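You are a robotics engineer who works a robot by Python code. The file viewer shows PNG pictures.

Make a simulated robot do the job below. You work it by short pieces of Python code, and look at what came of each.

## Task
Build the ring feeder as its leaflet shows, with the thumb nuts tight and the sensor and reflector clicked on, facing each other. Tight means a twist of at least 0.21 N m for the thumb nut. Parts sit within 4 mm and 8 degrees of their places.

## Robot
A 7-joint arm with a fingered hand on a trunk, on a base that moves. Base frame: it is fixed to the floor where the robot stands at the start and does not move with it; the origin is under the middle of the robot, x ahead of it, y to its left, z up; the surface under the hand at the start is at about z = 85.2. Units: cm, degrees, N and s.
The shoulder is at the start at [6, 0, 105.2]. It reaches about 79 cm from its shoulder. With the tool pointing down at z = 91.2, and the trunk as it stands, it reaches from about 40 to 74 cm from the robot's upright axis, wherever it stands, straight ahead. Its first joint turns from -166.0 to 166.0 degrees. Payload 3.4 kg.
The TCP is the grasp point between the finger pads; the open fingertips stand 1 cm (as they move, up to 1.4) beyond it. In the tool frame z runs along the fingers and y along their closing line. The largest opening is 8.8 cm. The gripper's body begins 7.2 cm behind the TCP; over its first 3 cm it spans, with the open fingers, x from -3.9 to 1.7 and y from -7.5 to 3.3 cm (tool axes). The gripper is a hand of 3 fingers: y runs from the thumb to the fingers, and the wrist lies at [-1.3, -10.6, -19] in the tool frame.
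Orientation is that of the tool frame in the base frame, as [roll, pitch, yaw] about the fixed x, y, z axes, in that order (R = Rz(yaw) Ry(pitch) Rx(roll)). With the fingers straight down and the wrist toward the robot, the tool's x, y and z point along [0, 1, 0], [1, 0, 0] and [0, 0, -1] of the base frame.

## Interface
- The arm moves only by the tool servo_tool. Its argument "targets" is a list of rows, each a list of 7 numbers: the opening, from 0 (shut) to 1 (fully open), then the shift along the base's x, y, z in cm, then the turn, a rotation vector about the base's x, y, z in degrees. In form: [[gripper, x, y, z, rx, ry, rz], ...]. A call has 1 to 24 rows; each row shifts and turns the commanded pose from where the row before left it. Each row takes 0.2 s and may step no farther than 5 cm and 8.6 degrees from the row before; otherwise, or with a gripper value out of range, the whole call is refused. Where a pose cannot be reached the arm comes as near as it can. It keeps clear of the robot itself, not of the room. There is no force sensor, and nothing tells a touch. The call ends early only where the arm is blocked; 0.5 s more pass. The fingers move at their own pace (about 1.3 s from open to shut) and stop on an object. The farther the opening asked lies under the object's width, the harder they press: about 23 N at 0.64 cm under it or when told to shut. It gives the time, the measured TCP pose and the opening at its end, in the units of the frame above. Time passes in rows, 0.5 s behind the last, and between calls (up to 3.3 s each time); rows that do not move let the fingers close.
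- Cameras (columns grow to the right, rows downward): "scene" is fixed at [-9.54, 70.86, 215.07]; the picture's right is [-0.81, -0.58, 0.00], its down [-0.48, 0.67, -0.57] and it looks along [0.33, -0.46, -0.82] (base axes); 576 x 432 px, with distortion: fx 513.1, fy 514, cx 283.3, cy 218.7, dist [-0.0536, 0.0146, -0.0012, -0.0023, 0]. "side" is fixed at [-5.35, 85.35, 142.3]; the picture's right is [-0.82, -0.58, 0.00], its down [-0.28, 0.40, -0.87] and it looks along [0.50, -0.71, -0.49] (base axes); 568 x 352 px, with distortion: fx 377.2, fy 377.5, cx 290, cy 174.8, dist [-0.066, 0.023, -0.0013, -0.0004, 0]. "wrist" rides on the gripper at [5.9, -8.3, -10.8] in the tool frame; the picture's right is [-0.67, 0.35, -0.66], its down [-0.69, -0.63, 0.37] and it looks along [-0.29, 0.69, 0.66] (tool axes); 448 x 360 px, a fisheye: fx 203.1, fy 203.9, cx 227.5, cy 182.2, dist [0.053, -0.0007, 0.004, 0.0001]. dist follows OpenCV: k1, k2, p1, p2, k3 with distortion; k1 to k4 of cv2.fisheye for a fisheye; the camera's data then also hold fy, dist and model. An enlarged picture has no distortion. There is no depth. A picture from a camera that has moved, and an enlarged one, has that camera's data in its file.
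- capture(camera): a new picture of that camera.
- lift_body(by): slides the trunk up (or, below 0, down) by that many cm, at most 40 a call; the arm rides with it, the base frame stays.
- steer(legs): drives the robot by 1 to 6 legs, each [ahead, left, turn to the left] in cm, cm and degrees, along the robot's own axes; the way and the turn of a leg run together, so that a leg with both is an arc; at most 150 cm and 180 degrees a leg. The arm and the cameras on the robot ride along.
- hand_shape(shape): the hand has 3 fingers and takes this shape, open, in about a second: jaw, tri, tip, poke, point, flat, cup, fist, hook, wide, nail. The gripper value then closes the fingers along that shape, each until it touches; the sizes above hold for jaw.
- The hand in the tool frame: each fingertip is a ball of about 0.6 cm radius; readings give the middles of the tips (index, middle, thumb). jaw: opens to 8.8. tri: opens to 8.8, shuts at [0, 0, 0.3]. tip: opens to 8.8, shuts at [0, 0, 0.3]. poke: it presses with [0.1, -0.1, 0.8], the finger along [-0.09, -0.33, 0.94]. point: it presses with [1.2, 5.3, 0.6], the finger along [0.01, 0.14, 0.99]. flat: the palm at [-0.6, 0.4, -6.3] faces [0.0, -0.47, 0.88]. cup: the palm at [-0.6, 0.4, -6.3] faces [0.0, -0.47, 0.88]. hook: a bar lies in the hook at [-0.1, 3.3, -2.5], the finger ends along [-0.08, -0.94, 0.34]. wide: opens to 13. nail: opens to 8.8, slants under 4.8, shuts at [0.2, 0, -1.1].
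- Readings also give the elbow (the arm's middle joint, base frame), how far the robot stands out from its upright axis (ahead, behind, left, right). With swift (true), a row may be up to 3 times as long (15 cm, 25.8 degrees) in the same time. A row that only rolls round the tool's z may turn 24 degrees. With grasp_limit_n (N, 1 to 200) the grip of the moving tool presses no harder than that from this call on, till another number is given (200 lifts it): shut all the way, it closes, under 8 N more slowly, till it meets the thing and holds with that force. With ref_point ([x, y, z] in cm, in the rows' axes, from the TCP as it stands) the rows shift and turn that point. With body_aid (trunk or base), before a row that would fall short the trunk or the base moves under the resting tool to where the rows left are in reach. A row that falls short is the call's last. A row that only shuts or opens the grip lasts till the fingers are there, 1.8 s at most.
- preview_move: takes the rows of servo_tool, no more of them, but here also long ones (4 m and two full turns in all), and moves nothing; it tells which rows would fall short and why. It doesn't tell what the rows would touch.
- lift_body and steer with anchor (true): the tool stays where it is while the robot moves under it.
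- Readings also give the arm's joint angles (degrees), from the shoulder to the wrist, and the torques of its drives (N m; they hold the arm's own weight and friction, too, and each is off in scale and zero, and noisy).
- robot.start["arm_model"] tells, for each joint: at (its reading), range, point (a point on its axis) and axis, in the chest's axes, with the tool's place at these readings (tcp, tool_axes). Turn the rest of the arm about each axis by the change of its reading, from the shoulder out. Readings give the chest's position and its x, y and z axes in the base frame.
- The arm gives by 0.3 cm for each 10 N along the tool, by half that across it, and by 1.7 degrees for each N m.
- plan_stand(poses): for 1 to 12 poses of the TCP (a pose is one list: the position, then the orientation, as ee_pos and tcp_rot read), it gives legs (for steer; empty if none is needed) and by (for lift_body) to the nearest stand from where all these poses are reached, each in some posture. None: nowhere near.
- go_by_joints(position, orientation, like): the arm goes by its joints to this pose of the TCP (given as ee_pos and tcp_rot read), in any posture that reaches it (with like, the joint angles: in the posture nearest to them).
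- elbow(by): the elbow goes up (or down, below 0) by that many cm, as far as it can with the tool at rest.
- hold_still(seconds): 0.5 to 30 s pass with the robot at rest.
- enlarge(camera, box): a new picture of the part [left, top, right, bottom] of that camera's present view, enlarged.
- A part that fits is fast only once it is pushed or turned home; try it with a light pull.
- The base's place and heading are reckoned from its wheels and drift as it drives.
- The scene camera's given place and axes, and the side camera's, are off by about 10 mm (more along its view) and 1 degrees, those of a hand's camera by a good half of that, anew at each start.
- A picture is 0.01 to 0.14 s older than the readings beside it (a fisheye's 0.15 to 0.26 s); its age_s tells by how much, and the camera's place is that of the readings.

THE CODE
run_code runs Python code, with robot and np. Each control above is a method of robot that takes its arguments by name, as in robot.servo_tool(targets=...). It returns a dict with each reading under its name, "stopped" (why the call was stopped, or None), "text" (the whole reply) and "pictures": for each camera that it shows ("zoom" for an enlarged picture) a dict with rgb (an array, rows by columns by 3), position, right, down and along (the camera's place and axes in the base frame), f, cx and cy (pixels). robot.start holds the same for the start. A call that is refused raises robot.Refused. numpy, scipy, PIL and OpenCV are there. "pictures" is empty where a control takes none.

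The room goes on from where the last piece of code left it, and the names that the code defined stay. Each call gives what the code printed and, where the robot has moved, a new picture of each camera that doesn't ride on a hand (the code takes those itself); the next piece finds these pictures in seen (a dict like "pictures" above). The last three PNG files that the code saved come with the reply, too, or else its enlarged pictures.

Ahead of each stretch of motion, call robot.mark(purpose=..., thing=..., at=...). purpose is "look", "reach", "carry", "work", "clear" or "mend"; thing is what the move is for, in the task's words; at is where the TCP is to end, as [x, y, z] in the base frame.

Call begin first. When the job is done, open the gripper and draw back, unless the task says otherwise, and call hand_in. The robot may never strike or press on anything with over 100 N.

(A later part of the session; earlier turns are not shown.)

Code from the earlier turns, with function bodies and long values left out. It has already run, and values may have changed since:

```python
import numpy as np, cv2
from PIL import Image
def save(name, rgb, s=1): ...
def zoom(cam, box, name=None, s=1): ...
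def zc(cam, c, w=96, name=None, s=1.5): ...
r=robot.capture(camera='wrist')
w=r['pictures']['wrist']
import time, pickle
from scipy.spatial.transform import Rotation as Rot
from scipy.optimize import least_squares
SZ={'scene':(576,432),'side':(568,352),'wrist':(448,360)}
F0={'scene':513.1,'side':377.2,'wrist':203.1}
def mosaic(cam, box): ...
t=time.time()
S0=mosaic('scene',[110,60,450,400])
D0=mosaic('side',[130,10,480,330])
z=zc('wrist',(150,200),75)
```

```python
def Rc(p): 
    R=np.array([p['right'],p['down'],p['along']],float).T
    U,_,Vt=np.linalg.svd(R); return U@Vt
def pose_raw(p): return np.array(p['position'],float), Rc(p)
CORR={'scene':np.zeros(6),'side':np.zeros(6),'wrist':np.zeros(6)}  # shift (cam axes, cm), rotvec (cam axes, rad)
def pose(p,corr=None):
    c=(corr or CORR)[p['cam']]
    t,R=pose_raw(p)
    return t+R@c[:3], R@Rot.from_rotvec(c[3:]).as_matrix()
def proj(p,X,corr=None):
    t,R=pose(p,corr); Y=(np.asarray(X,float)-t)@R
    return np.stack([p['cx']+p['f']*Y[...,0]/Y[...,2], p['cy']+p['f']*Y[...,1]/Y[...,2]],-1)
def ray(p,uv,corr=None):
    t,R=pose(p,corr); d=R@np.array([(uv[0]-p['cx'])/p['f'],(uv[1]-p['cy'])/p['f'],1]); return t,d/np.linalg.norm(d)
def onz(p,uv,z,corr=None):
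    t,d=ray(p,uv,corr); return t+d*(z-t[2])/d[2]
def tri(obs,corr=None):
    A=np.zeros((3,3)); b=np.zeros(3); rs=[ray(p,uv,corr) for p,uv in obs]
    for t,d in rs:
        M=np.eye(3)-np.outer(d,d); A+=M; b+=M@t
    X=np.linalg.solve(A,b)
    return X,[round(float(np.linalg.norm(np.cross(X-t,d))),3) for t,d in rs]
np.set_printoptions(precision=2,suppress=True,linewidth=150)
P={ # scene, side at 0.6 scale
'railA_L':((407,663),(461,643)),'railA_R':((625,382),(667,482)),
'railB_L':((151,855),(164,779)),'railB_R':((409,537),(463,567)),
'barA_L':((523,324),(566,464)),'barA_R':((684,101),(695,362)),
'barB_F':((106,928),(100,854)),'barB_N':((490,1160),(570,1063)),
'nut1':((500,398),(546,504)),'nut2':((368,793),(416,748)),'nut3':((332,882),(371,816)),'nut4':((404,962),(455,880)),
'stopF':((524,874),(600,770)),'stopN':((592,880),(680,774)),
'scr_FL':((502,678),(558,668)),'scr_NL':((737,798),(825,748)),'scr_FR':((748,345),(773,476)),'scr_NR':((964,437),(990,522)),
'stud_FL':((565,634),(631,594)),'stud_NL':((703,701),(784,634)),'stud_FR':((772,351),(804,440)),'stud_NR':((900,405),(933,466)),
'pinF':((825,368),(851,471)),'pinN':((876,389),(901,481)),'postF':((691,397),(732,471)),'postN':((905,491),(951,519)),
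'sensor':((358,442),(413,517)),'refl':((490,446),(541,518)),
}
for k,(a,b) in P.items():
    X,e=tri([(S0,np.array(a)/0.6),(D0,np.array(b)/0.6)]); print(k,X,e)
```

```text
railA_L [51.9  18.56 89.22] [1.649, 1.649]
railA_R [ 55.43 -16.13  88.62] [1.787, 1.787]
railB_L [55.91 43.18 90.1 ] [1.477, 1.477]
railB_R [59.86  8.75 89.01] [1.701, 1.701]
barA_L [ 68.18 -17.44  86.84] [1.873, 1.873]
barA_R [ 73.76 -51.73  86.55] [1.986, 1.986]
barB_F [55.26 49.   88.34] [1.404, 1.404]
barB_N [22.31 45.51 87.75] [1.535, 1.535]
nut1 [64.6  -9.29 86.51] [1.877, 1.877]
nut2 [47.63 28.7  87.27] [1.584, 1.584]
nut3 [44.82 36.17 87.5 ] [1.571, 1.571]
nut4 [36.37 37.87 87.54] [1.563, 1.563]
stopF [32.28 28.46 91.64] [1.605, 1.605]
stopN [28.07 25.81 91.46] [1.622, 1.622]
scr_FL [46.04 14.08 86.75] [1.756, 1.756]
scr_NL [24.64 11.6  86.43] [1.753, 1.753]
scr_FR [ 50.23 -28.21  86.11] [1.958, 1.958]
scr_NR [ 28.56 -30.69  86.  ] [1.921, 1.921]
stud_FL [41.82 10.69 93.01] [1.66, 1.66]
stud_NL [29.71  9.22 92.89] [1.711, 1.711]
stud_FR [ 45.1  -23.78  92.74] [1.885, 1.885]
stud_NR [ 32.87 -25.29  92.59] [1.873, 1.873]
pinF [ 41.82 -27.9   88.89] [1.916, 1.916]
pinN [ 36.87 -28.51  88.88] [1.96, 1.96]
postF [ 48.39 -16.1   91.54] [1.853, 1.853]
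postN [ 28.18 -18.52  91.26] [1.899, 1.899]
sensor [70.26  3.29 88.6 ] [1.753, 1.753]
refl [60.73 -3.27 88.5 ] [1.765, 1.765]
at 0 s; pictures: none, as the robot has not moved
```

```python
DIST={'scene':[-0.0536,0.0146,-0.0012,-0.0023,0],'side':[-0.066,0.023,-0.0013,-0.0004,0],'wrist':[0.053,-0.0007,0.004,0.0001]}
KK={'scene':(513.1,514,283.3,218.7),'side':(377.2,377.5,290,174.8),'wrist':(203.1,203.9,227.5,182.2)}
def rawpix(cam,Y):
    fx,fy,cx,cy=KK[cam]; Y=np.asarray(Y,float)
    if cam=='wrist':
        r=np.hypot(Y[...,0],Y[...,1]); th=np.arctan2(r,Y[...,2]); k=DIST[cam]
        td=th*(1+k[0]*th**2+k[1]*th**4+k[2]*th**6+k[3]*th**8)
        return np.stack([cx+fx*td*Y[...,0]/np.maximum(r,1e-9),cy+fy*td*Y[...,1]/np.maximum(r,1e-9)],-1)
    x=Y[...,0]/Y[...,2]; y=Y[...,1]/Y[...,2]; k1,k2,p1,p2,_=DIST[cam]; r2=x*x+y*y; g=1+k1*r2+k2*r2*r2
    return np.stack([cx+fx*(x*g+2*p1*x*y+p2*(r2+2*x*x)),cy+fy*(y*g+p1*(r2+2*y*y)+2*p2*x*y)],-1)
_zoom=zoom
def zoom(cam,box,name=None,s=1):
    z=_zoom(cam,box,name,s); z['cam']=cam; return z
def zbox(cam,c,w):
    W,H=SZ[cam]; h=w*H/W if cam!='wrist' else w
    x=min(max(c[0]-w/2,0),W-w); y=min(max(c[1]-h/2,0),H-h)
    return zoom(cam,[x,y,x+w,y+h])
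from PIL import ImageDraw
def sheet(items,name,half=30,s=5,cols=4):
    # items: (label,pic,uv[,overlay polylines])
    n=len(items); rows=(n+cols-1)//cols; T=2*half*s
    im=Image.new('RGB',(cols*(T+4),rows*(T+4)),'white')
    for i,it in enumerate(items):
        lab,p,uv=it[:3]
        M=np.array([[s,0,T/2-s*uv[0]],[0,s,T/2-s*uv[1]]],float)
        c=cv2.warpAffine(p['rgb'],M,(T,T),flags=cv2.INTER_CUBIC)
        c=(255*(c/255.)**0.75).astype(np.uint8)
        if len(it)>3:
            for pl in it[3]:
                q=((np.asarray(pl)-uv)*s+T/2)
                cv2.polylines(c,[np.round(q*16).astype(np.int32)],False,(0,255,0),1,cv2.LINE_AA,4)
        else:
            cv2.line(c,(T//2-6,T//2),(T//2+6,T//2),(0,255,0),1); cv2.line(c,(T//2,T//2-6),(T//2,T//2+6),(0,255,0),1)
        t=Image.fromarray(c); ImageDraw.Draw(t).text((3,3),str(lab),fill=(255,255,0))
        im.paste(t,((i%cols)*(T+4),(i//cols)*(T+4)))
    im.save(name)
WP={'scr_NL':(30,341),'scr_FR':(497,472),'scr_NR':(408,650),'stud_NL':(90,284),'stud_FL':(205,212),'stud_FR':(477,456),'stud_NR':(421,561),'postN':(313,552),'postF':(431,385),'nut1':(447,294),'nut2':(150,134),'nut3':(99,105),'railA_L':(233,160),'railA_R':(457,362),'railB_R':(335,196),'barA_L':(505,328)}
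def unfish(uv):
    fx,fy,cx,cy=KK['wrist']; K=np.array([[fx,0,cx],[0,fy,cy],[0,0,1]])
    return cv2.fisheye.undistortPoints(np.array([[uv]],float),K,np.array(DIST['wrist']))[0,0]
W0={}; items=[]
for k,uv in WP.items():
    c=np.array(uv)/2.5; z=zbox('wrist',c,50); n=unfish(c); q=np.array([z['cx']+z['f']*n[0],z['cy']+z['f']*n[1]]); W0[k]=(z,q); items.append((k,z,q)); print(k,z['f'],z['rgb'].shape,q)
sheet(items,'a.png',half=50,s=3)
```

```text
scr_NL 608.1 (448, 448, 3) [154.39 234.06]
scr_FR 1671.3 (448, 448, 3) [226.83 220.32]
scr_NR 1441.3 (448, 448, 3) [241.8  206.23]
stud_NL 628.6 (448, 448, 3) [263.23 245.48]
stud_FL 855.8 (448, 448, 3) [257.06 249.95]
stud_FR 1671.3 (448, 448, 3) [227.1  227.45]
stud_NR 1599.3 (448, 448, 3) [239.68 216.03]
postN 1349.7 (448, 448, 3) [244.64 209.03]
postF 1645.4 (448, 448, 3) [238.26 232.44]
nut1 1565.7 (448, 448, 3) [234.58 234.24]
nut2 298.7 (448, 448, 3) [283.08 367.14]
nut3 328.3 (448, 448, 3) [211.04 337.62]
railA_L 851.9 (448, 448, 3) [259.83 256.2 ]
railA_R 1671.3 (448, 448, 3) [231.87 231.2 ]
railB_R 1163.9 (448, 448, 3) [248.3  252.22]
barA_L 1671.3 (448, 448, 3) [231.74 235.36]
at 0 s; pictures: a.png
```

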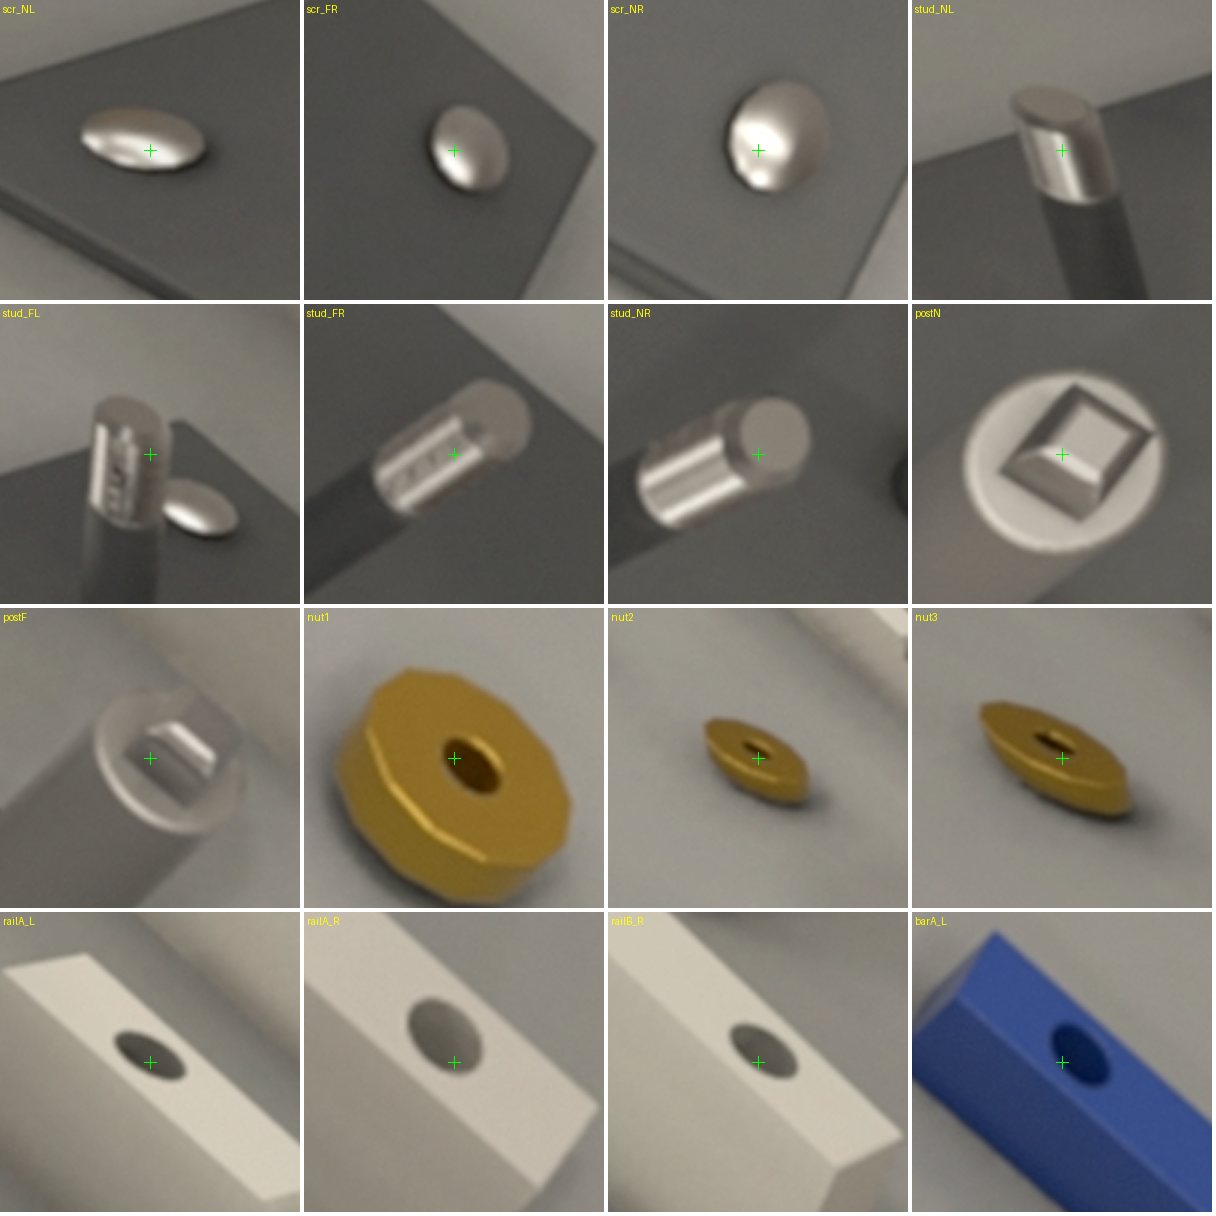

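```python
def unsheet(items,picks,half,s,cols=4):
    T=2*half*s; out={}
    for i,it in enumerate(items):
        if it[0] in picks:
            u,v=picks[it[0]]; out[it[0]]=(it[1],np.array(it[2],float)+(np.array([u-(i%cols)*(T+4),v-(i//cols)*(T+4)])-T/2)/s)
    return out
OW=unsheet(items,{'scr_NL':(143,138),'scr_FR':(469,147),'scr_NR':(779,136),'stud_NL':(1050,105),'stud_FL':(127,415),'stud_FR':(493,414),'stud_NR':(775,437),'postN':(1099,428),'nut1':(473,765),'nut2':(759,748),'nut3':(1055,742),'railA_L':(150,1056),'railA_R':(445,1036),'railB_R':(764,1051),'barA_L':(1080,1055)},50,3)
itS=[(k,S0,np.array(a)/0.6) for k,(a,b) in P.items()]
itD=[(k,D0,np.array(b)/0.6) for k,(a,b) in P.items()]
sheet(itS,'a.png',half=20,s=5,cols=6); sheet(itD,'b.png',half=20,s=5,cols=6)
```

```text
at 0 s; pictures: a.png, b.png
```

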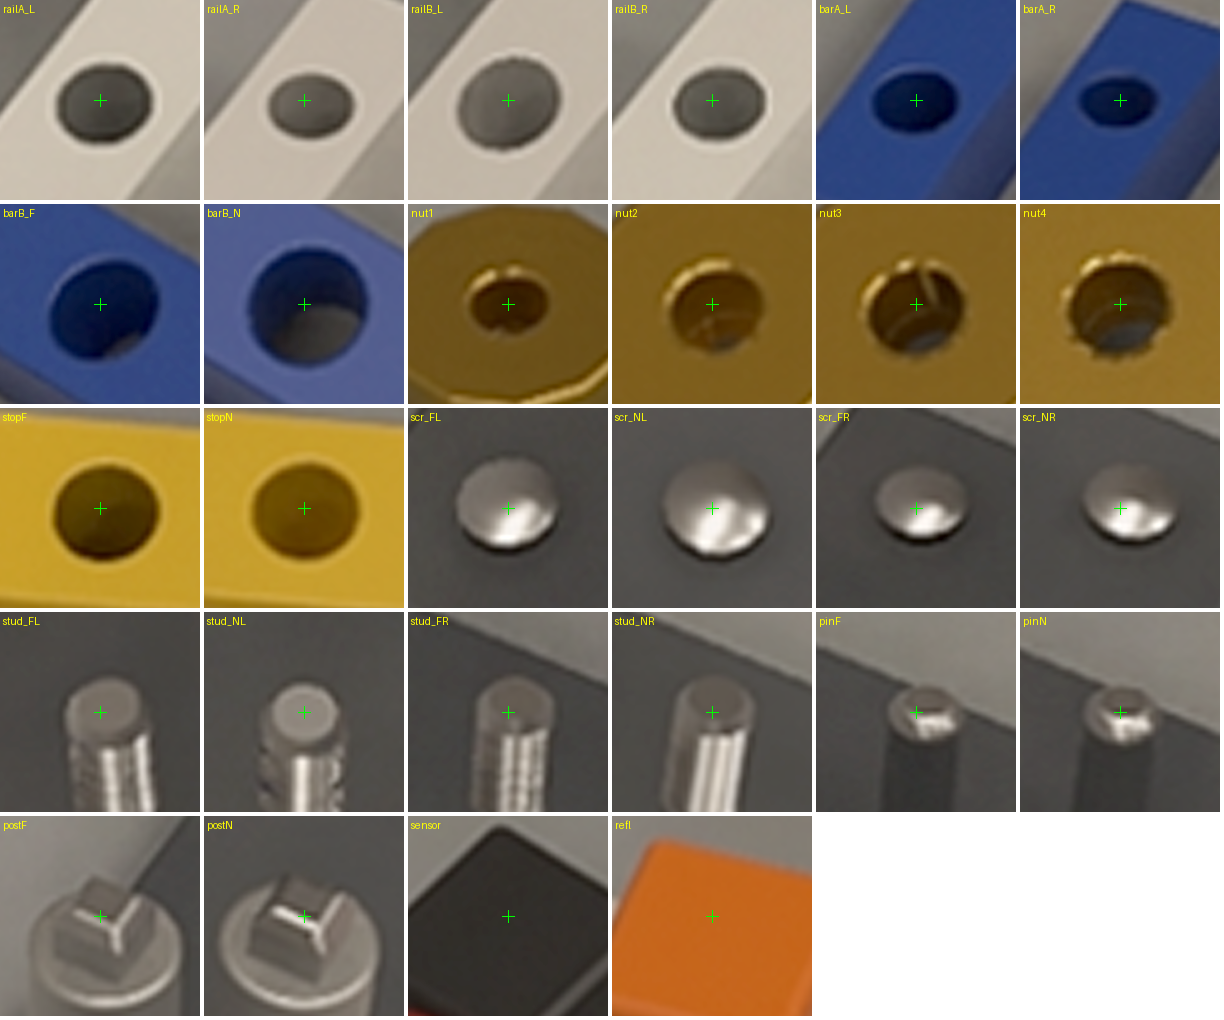

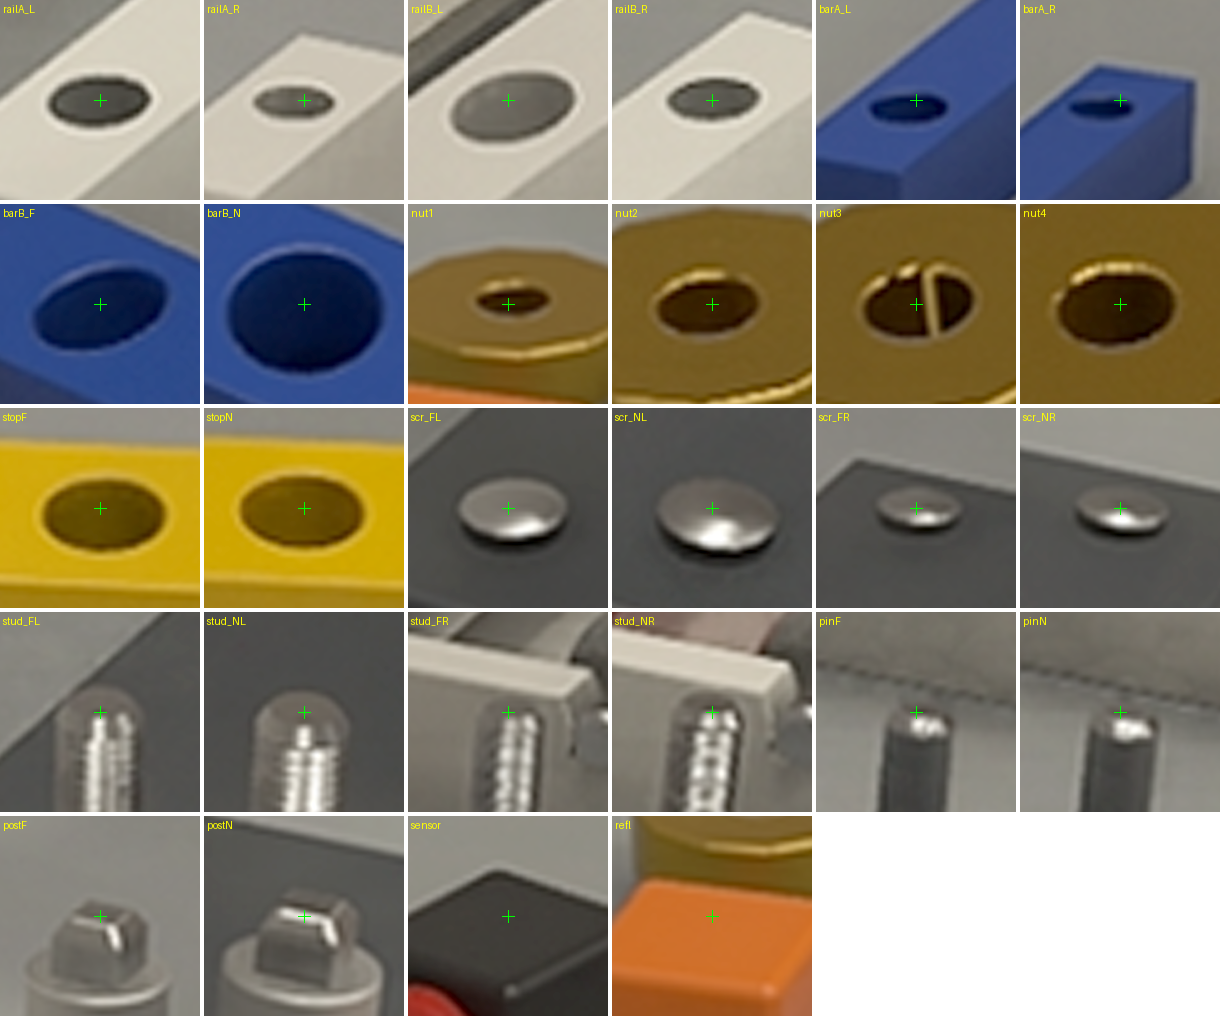

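```python
OS=unsheet(itS,{'railA_L':(104,103.5),'railA_R':(311,106),'railB_L':(509,104),'railB_R':(719.5,103.5),'barA_L':(915,102),'barA_R':(1117.5,101),'barB_F':(104,309),'barB_N':(308,306.5),'nut1':(508,303),'nut2':(715,308),'nut3':(915,309),'nut4':(1119,307),'stopF':(106,513),'stopN':(306,510.5),'scr_FL':(507,502),'scr_NL':(717,507),'scr_FR':(921,502),'scr_NR':(1130,502),'stud_FL':(108,706),'stud_NL':(305,713),'stud_FR':(516,701),'stud_NR':(716,701),'pinF':(926,701),'pinN':(1122,701),'postF':(105,899),'postN':(306,899)},20,5,6)
OD=unsheet(itD,{'railA_L':(99,101.5),'railA_R':(294,102),'railB_L':(513,107),'railB_R':(713.5,99),'barA_L':(908,108),'barA_R':(1102,108),'barB_F':(101,309),'barB_N':(305,312),'nut1':(512,299),'nut2':(707,304),'nut3':(918,304),'nut4':(1115,307),'stopF':(104,515),'stopN':(302,512),'scr_FL':(513,509),'scr_NL':(718,514),'scr_FR':(919,508),'scr_NR':(1123,511),'stud_FL':(98,700),'stud_NL':(303,707),'postF':(101,911),'postN':(309,901)},20,5,6)
OBS=[]
for O in (OS,OD,OW):
    for k,(p,uv) in O.items(): OBS.append((k,p,uv,1.0 if k[:4] in('rail','barA','barB','stop') else 1.6))
GROUPS=[['railA_L','railA_R','railB_L','railB_R'],['barA_L','barA_R','barB_F','barB_N'],['nut1','nut2','nut3','nut4'],['stopF','stopN'],['scr_FL','scr_NL','scr_FR','scr_NR'],['stud_FL','stud_NL','stud_FR','stud_NR'],['pinF','pinN'],['postF','postN']]
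EQ=[('railA_L','railA_R'),('railB_L','railB_R'),('barA_L','barA_R'),('barB_F','barB_N'),('stud_FL','stud_FR'),('stud_NL','stud_NR')]
PT={k:tri([(S0,np.array(a)/0.6),(D0,np.array(b)/0.6)])[0] for k,(a,b) in P.items() if k in OS}
KNOWN=[]  # (X,pic,uv,sigma cm)
def BA(verbose=True):
    global CORR,PT
    names=list(PT); cams=['scene','side','wrist']
    views=sorted({o[1].get('vid') for o in OBS if o[1].get('vid') is not None})
    def unpack(x):
        c={cam:x[6*i:6*i+6] for i,cam in enumerate(cams)}
        pt={n:x[18+3*i:21+3*i] for i,n in enumerate(names)}
        return c,pt
    def res(x,detail=False):
        c,pt=unpack(x); r=[]; det=[]
        for k,p,uv,sg in OBS:
            if p['cam']=='wrist':
                t,d=ray(p,uv,c); v=pt[k]-t; e=np.cross(d,v/np.linalg.norm(v)); L=np.linalg.norm(v); e=e*L/(np.hypot(0.03,0.0012*L)*sg)
            else: e=(proj(p,pt[k],c)-uv)/(0.5*sg)
            r+=list(e); det.append((k,p['cam'],round(float(np.linalg.norm(e)),1)))
        for X,p,uv,sg in KNOWN:
            t,d=ray(p,uv,c); e=np.cross(d,X-t)/sg; r+=list(e); det.append(('known',p['cam'],round(float(np.linalg.norm(e)),1)))
        for cam in cams:
            s=0.6 if cam=='wrist' else 1.0
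            r+=list(c[cam][:3]/(np.array([0.8,0.8,1.3])*s))+list(c[cam][3:]/np.radians(1.0*s))
        for g in GROUPS:
            zs=np.array([pt[k][2] for k in g]); r+=list((zs-zs.mean())/0.02)
        L=np.array([np.linalg.norm(pt[a]-pt[b]) for a,b in EQ]); r+=list((L-L.mean())/0.02)
        return det if detail else np.array(r)
    x0=np.concatenate([CORR[c] for c in cams]+[PT[n] for n in names])
    sol=least_squares(res,x0,loss='soft_l1',f_scale=2,x_scale='jac')
    CORR,PT=unpack(sol.x)
    if verbose:
        print('cost',sol.cost,[d for d in res(sol.x,True) if d[2]>2])
        for c in cams: print(c,CORR[c][:3],np.degrees(CORR[c][3:]))
        for n in names: print(n,PT[n])
        print([round(float(np.linalg.norm(PT[a]-PT[b])),2) for a,b in EQ])
BA()
def Rt(rpy): return Rot.from_euler('xyz',rpy,degrees=True).as_matrix()
st=robot.start
tips=np.array(st['ee_pos'])+np.array(st['fingertips'])@Rt(st['tcp_rot']).T
def circ3(p,X,r):
    t,R=pose(p); d=X-t; d/=np.linalg.norm(d); a=np.cross(d,[0.1,0.2,1]); a/=np.linalg.norm(a); b=np.cross(d,a); th=np.linspace(0,2*np.pi,40)
    return proj(p,X+r*(np.outer(np.cos(th),a)+np.outer(np.sin(th),b)))
def wz(X,w=60,st=None):
    # wrist zoom toward a point
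    p=robot.capture(camera='wrist')['pictures']['wrist'] if st is None else st
    p['cam']='wrist'; t,R=pose(p); return zbox('wrist',rawpix('wrist',(np.asarray(X)-t)@R),w)
it=[]
for p in (S0,D0):
    for X in (tips[0],tips[2]): it.append((p['cam'],p,proj(p,X),[circ3(p,T,0.6) for T in tips]))
sheet(it,'a.png',half=60,s=4,cols=2)
it=[]
for X in (tips[0],tips[2]):
    p=wz(X,80); it.append(('w',p,proj(p,X),[circ3(p,T,0.6) for T in tips]))
sheet(it,'b.png',half=150,s=2,cols=2)
```

```text
cost 3.9234151514060587 []
scene [-0.45 -0.23  0.36] [ 0.34 -1.07  0.14]
side [ 0.28  0.45 -0.09] [ 0.25 -0.11  0.34]
wrist [ 0.08  0.01 -0.29] [0.27 0.49 0.07]
railA_L [54.39 18.13 88.37]
railA_R [ 57.58 -16.25  88.36]
railB_L [59.18 42.68 88.37]
railB_R [62.37  8.3  88.37]
barA_L [ 70.82 -17.9   86.33]
barA_R [ 76.34 -51.99  86.34]
barB_F [58.71 48.59 86.33]
barB_N [24.34 45.3  86.34]
nut1 [67.06 -9.68 86.15]
nut2 [50.21 28.3  86.15]
nut3 [47.46 35.76 86.15]
nut4 [38.8  37.53 86.15]
stopF [34.28 28.22 90.75]
stopN [29.95 25.68 90.74]
scr_FL [48.42 13.64 85.92]
scr_NL [26.42 11.61 85.92]
scr_FR [ 52.31 -28.33  85.92]
scr_NR [ 30.31 -30.37  85.92]
stud_FL [43.85 10.44 92.59]
stud_NL [31.47  9.28 92.59]
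stud_FR [ 47.03 -23.93  92.59]
stud_NR [ 34.65 -25.1   92.59]
pinF [ 49.42 -38.61  75.14]
pinN [ 43.9  -39.14  75.14]
postF [ 50.5  -16.41  91.3 ]
postN [ 29.92 -18.3   91.31]
[34.53, 34.53, 34.53, 34.53, 34.52, 34.53]
at 0 s; pictures: a.png, b.png
```

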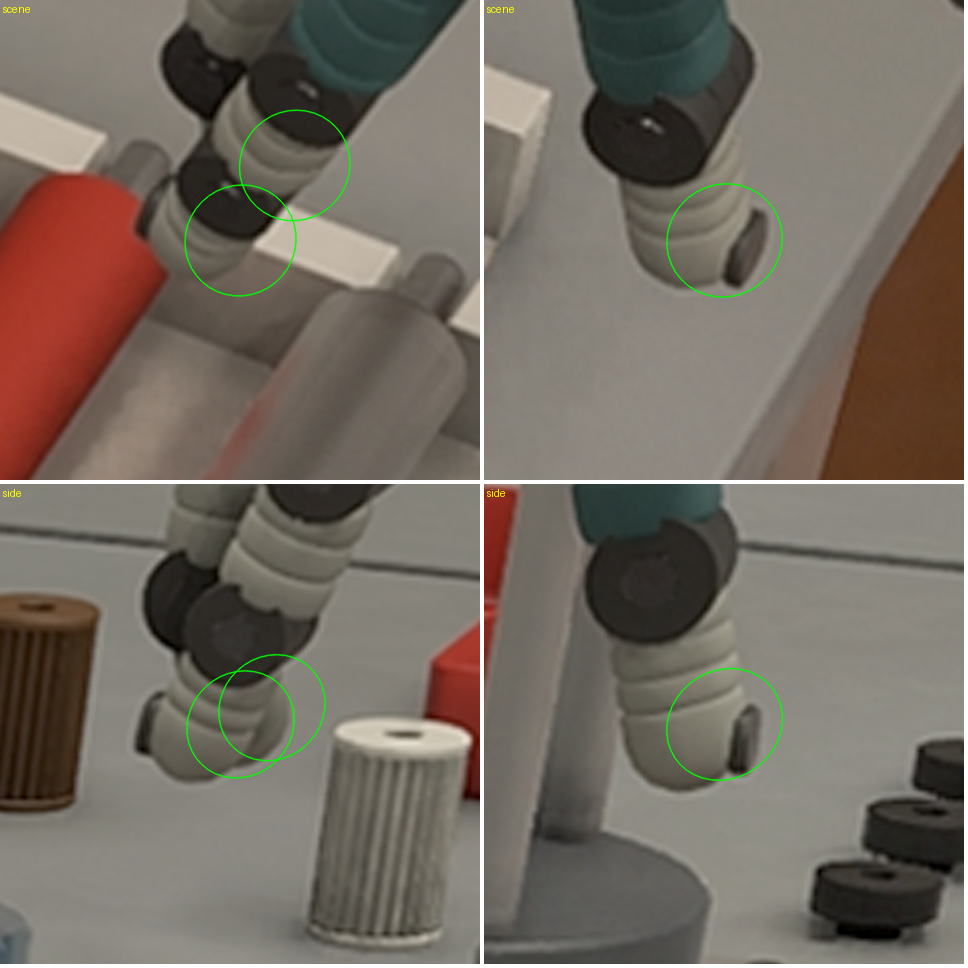

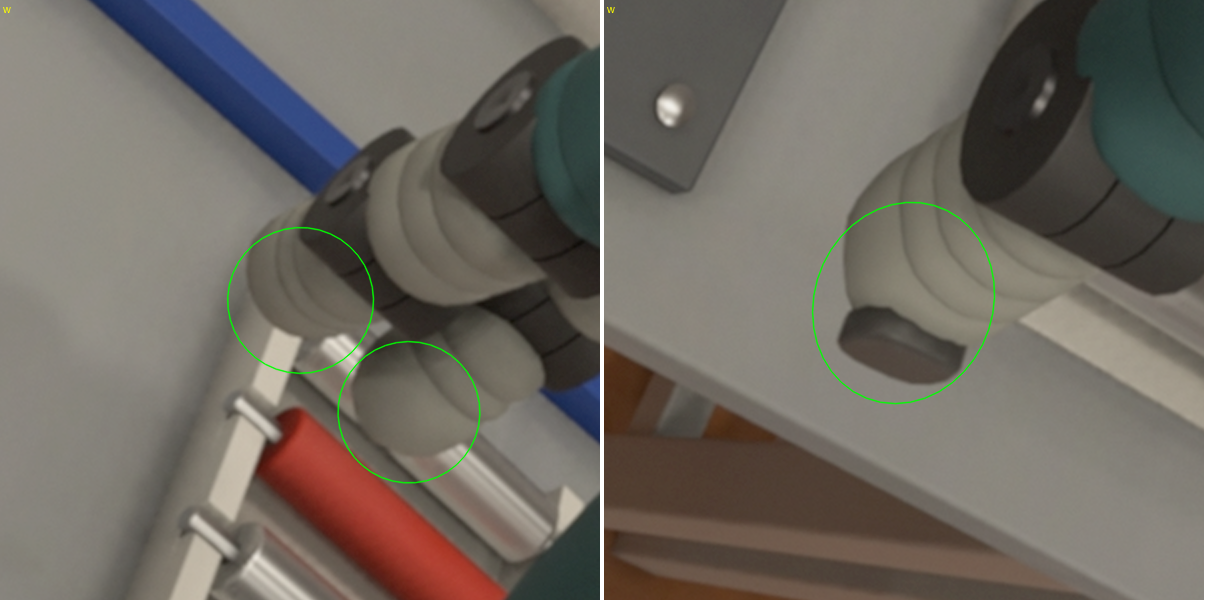

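```python
itw=it
itf=[(f'{p["cam"]}{i}',p,proj(p,tips[i])) for p in (S0,D0) for i in (0,2)]
o=unsheet(itf,{'scene0':(203,232),'scene2':(686,232),'side0':(197,730),'side2':(680,735)},60,4,2)
for k,(p,uv) in o.items(): KNOWN.append((tips[int(k[-1])],p,uv,0.1))
o=unsheet([('w0',)+itw[0][1:3],('w2',)+itw[1][1:3]],{'w0':(308,280),'w2':(925,270)},150,2,2)
for k,(p,uv) in o.items(): KNOWN.append((tips[int(k[-1])],p,uv,0.1))
o=unsheet([('w1',)+itw[0][1:3]],{'w1':(416,394)},150,2,2)
for k,(p,uv) in o.items(): KNOWN.append((tips[1],p,uv,0.1))
for k,(p,uv) in unsheet(itD,{'pinF':(920,711),'pinN':(1123,712)},20,5,6).items(): OBS.append((k,p,uv,3))
PT['pinF']=np.array([43.8,-28,88.5]); PT['pinN']=np.array([38.8,-28.5,88.5])
BA()
it=[]
for p in (S0,D0):
    for k in ('railA_L','barB_N','nut4'):
        it.append((k,p,proj(p,PT[k]-[0,0,0.8])))
sheet(it,'a.png',half=68,s=3,cols=3)
itA=it
```

```text
cost 5.242198454411657 []
scene [-0.33 -0.29  0.64] [ 0.31 -0.96  0.27]
side [0.46 0.27 0.08] [0.24 0.05 0.42]
wrist [-0.    0.1  -0.64] [0.11 0.5  0.14]
railA_L [53.91 17.95 88.66]
railA_R [ 56.99 -16.28  88.65]
railB_L [58.75 42.38 88.66]
railB_R [61.83  8.15 88.66]
barA_L [ 70.15 -17.96  86.63]
barA_R [ 75.55 -51.91  86.64]
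barB_F [58.29 48.27 86.63]
barB_N [24.07 45.09 86.64]
nut1 [66.43 -9.77 86.45]
nut2 [49.78 28.09 86.45]
nut3 [47.06 35.53 86.45]
nut4 [38.45 37.31 86.45]
stopF [33.92 28.04 91.03]
stopN [29.61 25.54 91.02]
scr_FL [47.95 13.5  86.23]
scr_NL [26.04 11.53 86.23]
scr_FR [ 51.7  -28.3   86.23]
scr_NR [ 29.8  -30.27  86.23]
stud_FL [43.4  10.33 92.87]
stud_NL [31.06  9.2  92.87]
stud_FR [ 46.46 -23.9   92.87]
stud_NR [ 34.14 -25.03  92.87]
pinF [ 43.18 -27.93  89.01]
pinN [ 38.22 -28.39  89.01]
postF [ 49.94 -16.42  91.58]
postN [ 29.45 -18.25  91.59]
[34.37, 34.38, 34.37, 34.37, 34.37, 34.37]
at 0 s; pictures: a.png
```

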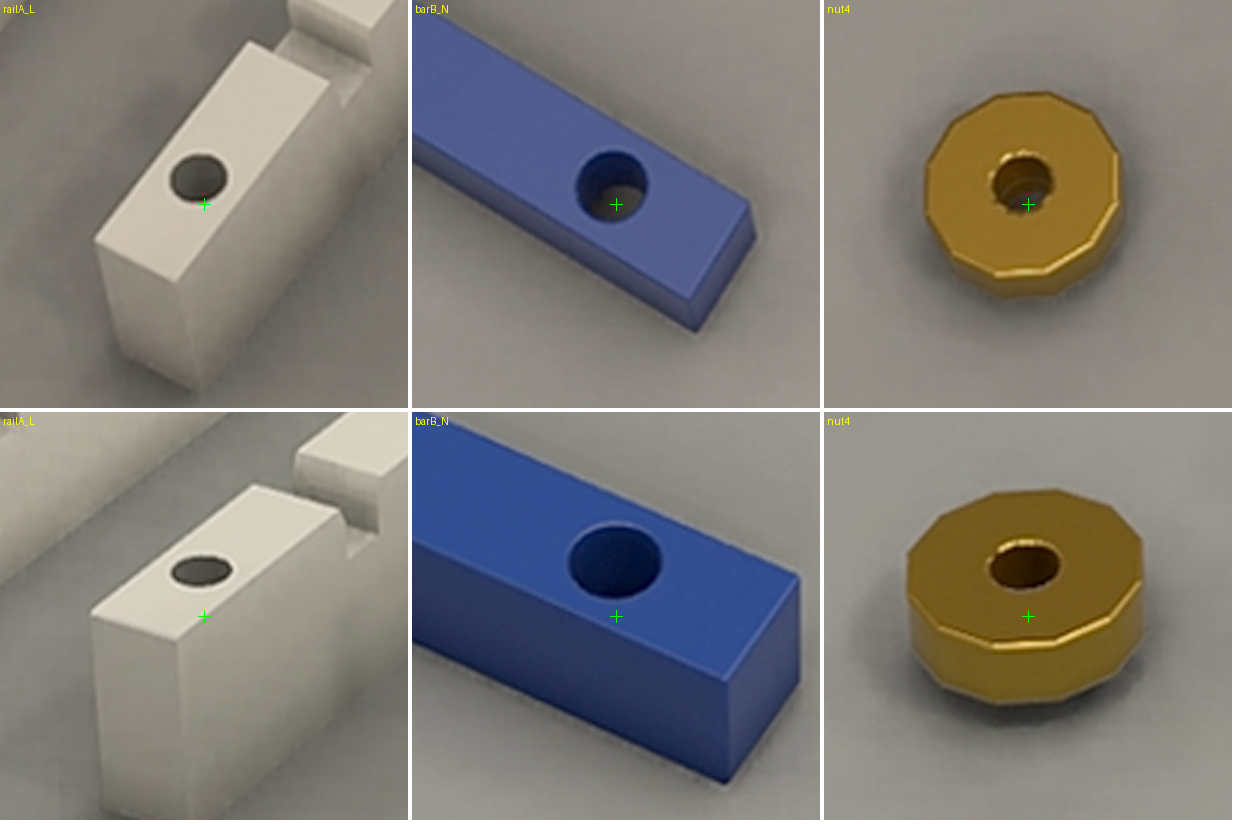

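```python
def sp(items,i,uv,half,s,cols):
    T=2*half*s; it=items[i]
    return it[1],np.array(it[2],float)+(np.array([uv[0]-(i%cols)*(T+4),uv[1]-(i//cols)*(T+4)])-T/2)/s
def vz(p,uv,xy):
    t,d=ray(p,uv); s=np.dot(np.array(xy[:2])-t[:2],d[:2])/np.dot(d[:2],d[:2]); return t[2]+s*d[2]
g=lambda i,uv: sp(itA,i,uv,68,3,3)
zt=PT['railA_L'][2]
c=[onz(*g(0,uv),zt) for uv in [(95,240),(176,283),(328,82),(250,40)]]; print('rail',np.array(c)-PT['railA_L'], 'bottom',vz(*g(0,(198,391)),c[1]))
c=[onz(*g(3,uv),zt) for uv in [(92,612),(178,640),(338,510),(255,484)]]; print('rail',np.array(c)-PT['railA_L'])
print('hole',np.linalg.norm(onz(*g(0,(170,178)),zt)-onz(*g(0,(228,178)),zt)),np.linalg.norm(onz(*g(3,(171,571)),zt)-onz(*g(3,(233,571)),zt)))
zt=PT['barB_N'][2]
c=[onz(*g(4,uv),zt) for uv in [(726,681),(799,576)]]; print('bar',np.array(c)-PT['barB_N'],vz(*g(4,(727,783)),c[0]),vz(*g(4,(800,681)),c[1]))
print('hole',np.linalg.norm(onz(*g(4,(568,561)),zt)-onz(*g(4,(662,561)),zt)))
zt=PT['nut4'][2]
print('nut',np.linalg.norm(onz(*g(5,(907,566)),zt)-onz(*g(5,(1143,566)),zt)),np.linalg.norm(onz(*g(5,(989,566)),zt)-onz(*g(5,(1061,566)),zt)))
c=onz(*g(5,(998,647)),zt); print(vz(*g(5,(1001,704)),c))
it=[('tray',p,proj(p,X)) for X in ([62,-37,87],[36,-37,87]) for p in (S0,D0)]
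sheet(it,'a.png',half=150,s=2,cols=2); itB=it
it=[('rail',p,proj(p,PT['railB_L']+[0.5,-5,-1])) for p in (D0,)]+[('stop',D0,proj(D0,[31.8,26.8,88]))]
sheet(it,'b.png',half=150,s=2,cols=2); itC=it
```

```text
rail [[ 0.6   1.87  0.  ]
 [-0.99  1.74 -0.  ]
 [-0.54 -2.64  0.  ]
 [ 1.01 -2.53  0.  ]] bottom 85.30425465943114
rail [[ 0.6   1.86  0.  ]
 [-1.    1.75  0.  ]
 [-0.56 -2.64  0.  ]
 [ 1.02 -2.53  0.  ]]
hole 0.9387229082307051 0.9508080717427005
bar [[-1.84  0.61  0.  ]
 [-1.68 -0.94  0.  ]] 85.12816151673567 85.0740184521231
hole 0.978874350994851
nut 2.906042105278057 0.8865890977426405
85.54835629024362
at 0 s; pictures: a.png, b.png
```

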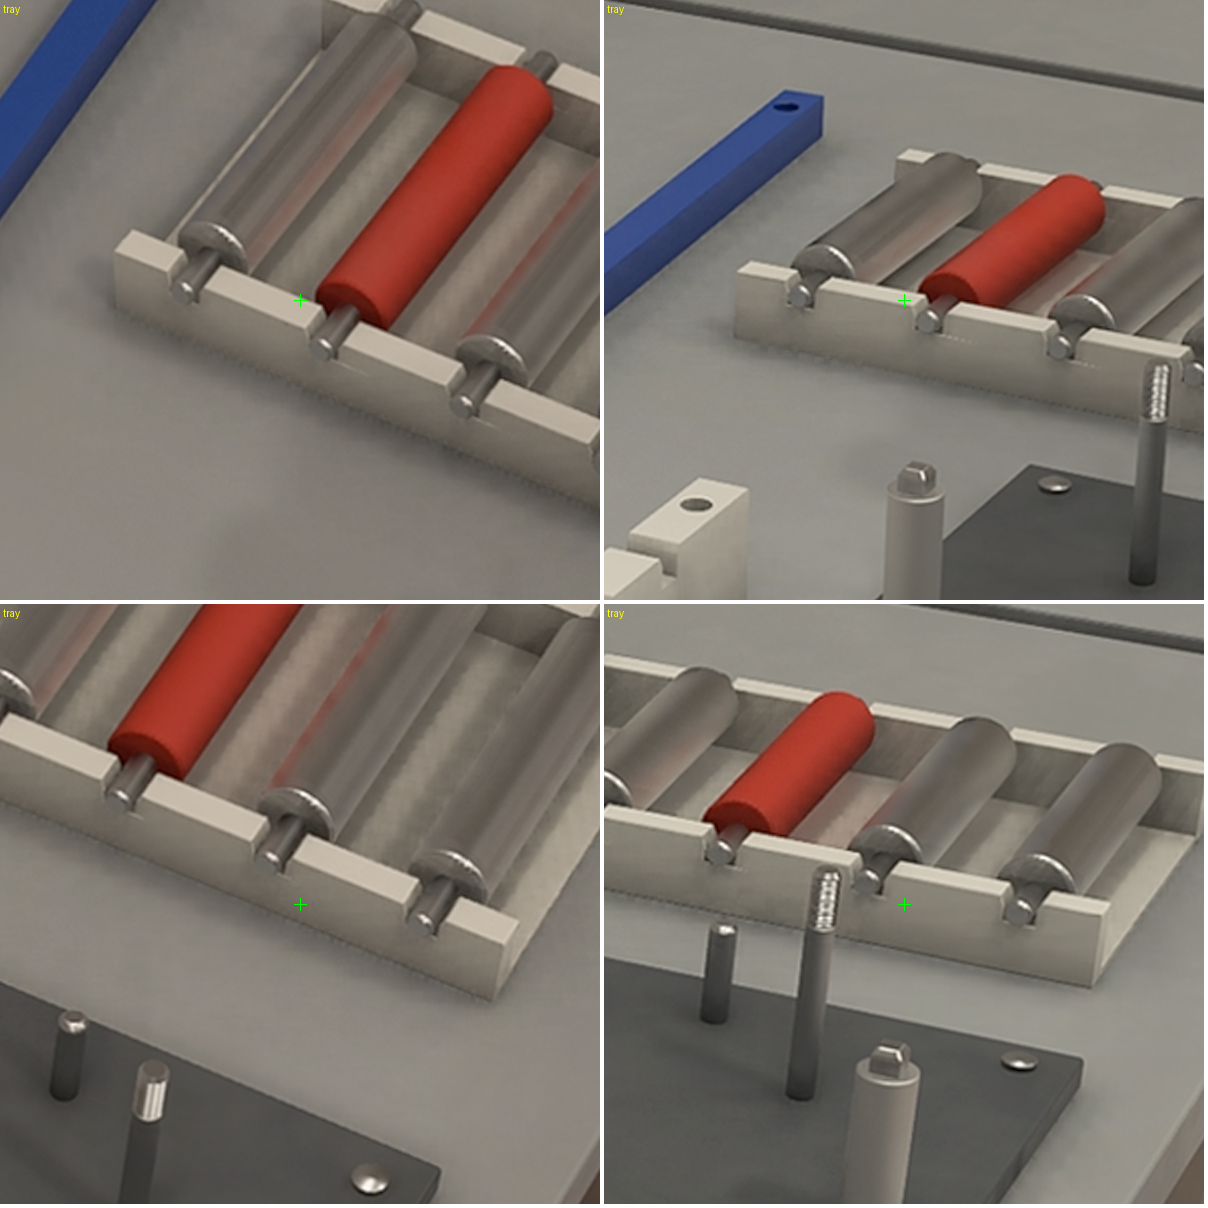

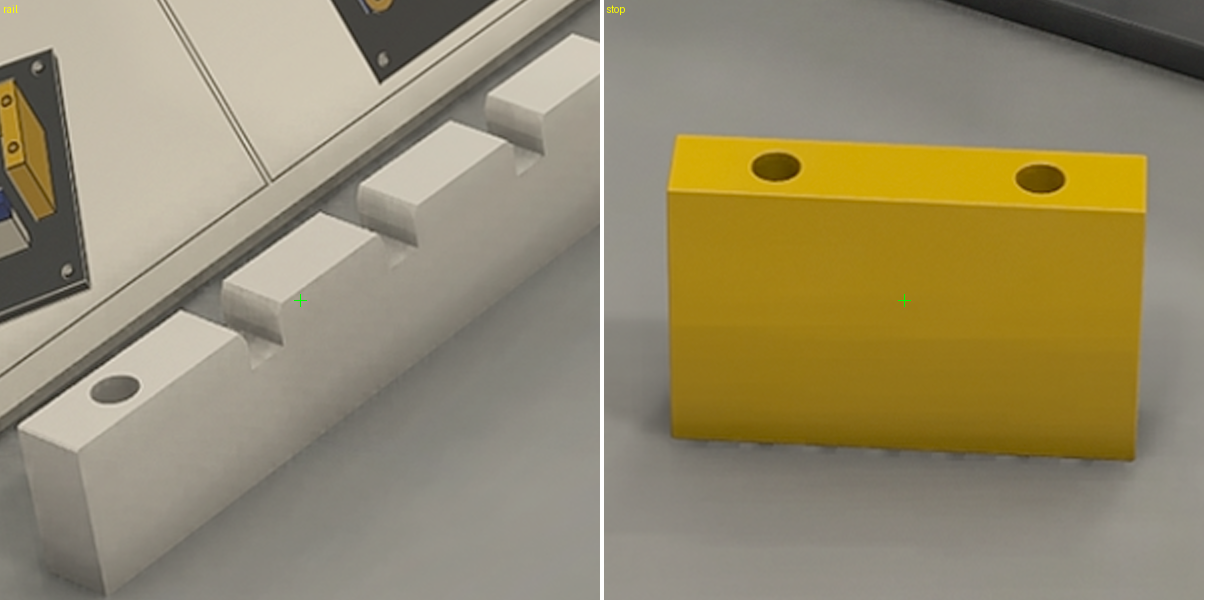

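```python
g=lambda i,uv: sp(itC,i,uv,150,2,2)
u=PT['railB_R']-PT['railB_L']; u/=np.linalg.norm(u); mid=(PT['railB_R']+PT['railB_L'])/2
for uv in [(78,450),(238,333),(279,303),(376,235),(414,205),(507,140),(541,114)]:
    X=onz(*g(0,uv),mid[2]); print(round(np.dot(X-mid,u),2),end=' ')
X=onz(*g(0,(78,450)),mid[2]); print('bot',vz(*g(0,(107,596)),X))
n=np.cross(u,[0,0,1]); 
def onplane(p,uv,P0,n):
    t,d=ray(p,uv); return t+d*np.dot(P0-t,n)/np.dot(d,n)
for uv in [(254,368),(283,344),(245,342)]:
    Y=onplane(*g(0,uv),X,n); print('notch',np.dot(Y-mid,u),Y[2])
zt=PT['stopF'][2]
c=np.array([onz(*g(1,uv),zt) for uv in [(677,135),(1146,155),(1146,211),(668,191)]]); print('stop',c,np.linalg.norm(c[0]-c[1]),np.linalg.norm(c[1]-c[2]),vz(*g(1,(1135,459)),c[2]),vz(*g(1,(672,437)),c[3]),c.mean(0),(PT['stopF']+PT['stopN'])/2)
print('hole',np.linalg.norm(onz(*g(1,(751,167)),zt)-onz(*g(1,(801,167)),zt)))
g=lambda i,uv: sp(itB,i,uv,150,2,2)
for a,b in [((0,(182,293)),(1,(800,297))),((0,(322,349)),(1,(929,322))),((0,(462,406)),(1,(1060,347))),((2,(119,800)),(3,(718,853))),((2,(272,861)),(3,(867,882))),((2,(426,923)),(3,(1019,912))),((0,(114,251)),(1,(737,273))),((2,(502,946)),(3,(1099,916))),((2,(493,1000)),(3,(1093,987))),((2,(440,1167)),(3,(1083,1058)))]:
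    print(tri([g(*a),g(*b)]))
it=[(k,p,proj(p,X)) for p in (S0,D0) for k,X in (('sensor',[69.5,2.5,87]),('refl',[60,-3.9,87]),('postN',PT['postN']-[0,0,1]))]
sheet(it,'a.png',half=50,s=4,cols=3); itC=it
sheet([('tray',S0,proj(S0,[50,-42,87]))],'b.png',half=370,s=2,cols=1)
```

```text
-18.96 -14.6 -13.43 -10.65 -9.43 -6.59 -5.45 bot 85.08099996400654
notch -14.39698729493383 87.67452945446453
notch -13.55788240951607 87.73626993776801
notch -14.504932391664914 88.38686332281638
stop [[36.05 28.28 91.03]
 [28.34 23.76 91.03]
 [27.45 25.28 91.03]
 [35.15 29.82 91.03]] 8.936185150952447 1.7620013022336516 85.10591507244897 85.12763339739021 [31.75 26.79 91.03] [31.76 26.79 91.02]
hole 0.9455682298796436
(array([ 64.93, -35.26,  87.03]), [0.016, 0.016])
(array([ 60.34, -35.72,  87.03]), [0.008, 0.008])
(array([ 55.77, -36.1 ,  87.08]), [0.005, 0.005])
(array([ 42.1 , -37.42,  87.02]), [0.036, 0.036])
(array([ 37.48, -37.9 ,  87.01]), [0.051, 0.051])
(array([ 32.9 , -38.37,  87.  ]), [0.066, 0.066])
(array([ 67.36, -35.27,  87.33]), [0.01, 0.01])
(array([ 30.62, -38.49,  87.4 ]), [0.019, 0.019])
(array([ 30.53, -38.61,  85.09]), [0.017, 0.017])
(array([ 28.52, -31.88,  85.99]), [0.014, 0.014])
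at 0 s; pictures: a.png, b.png
```

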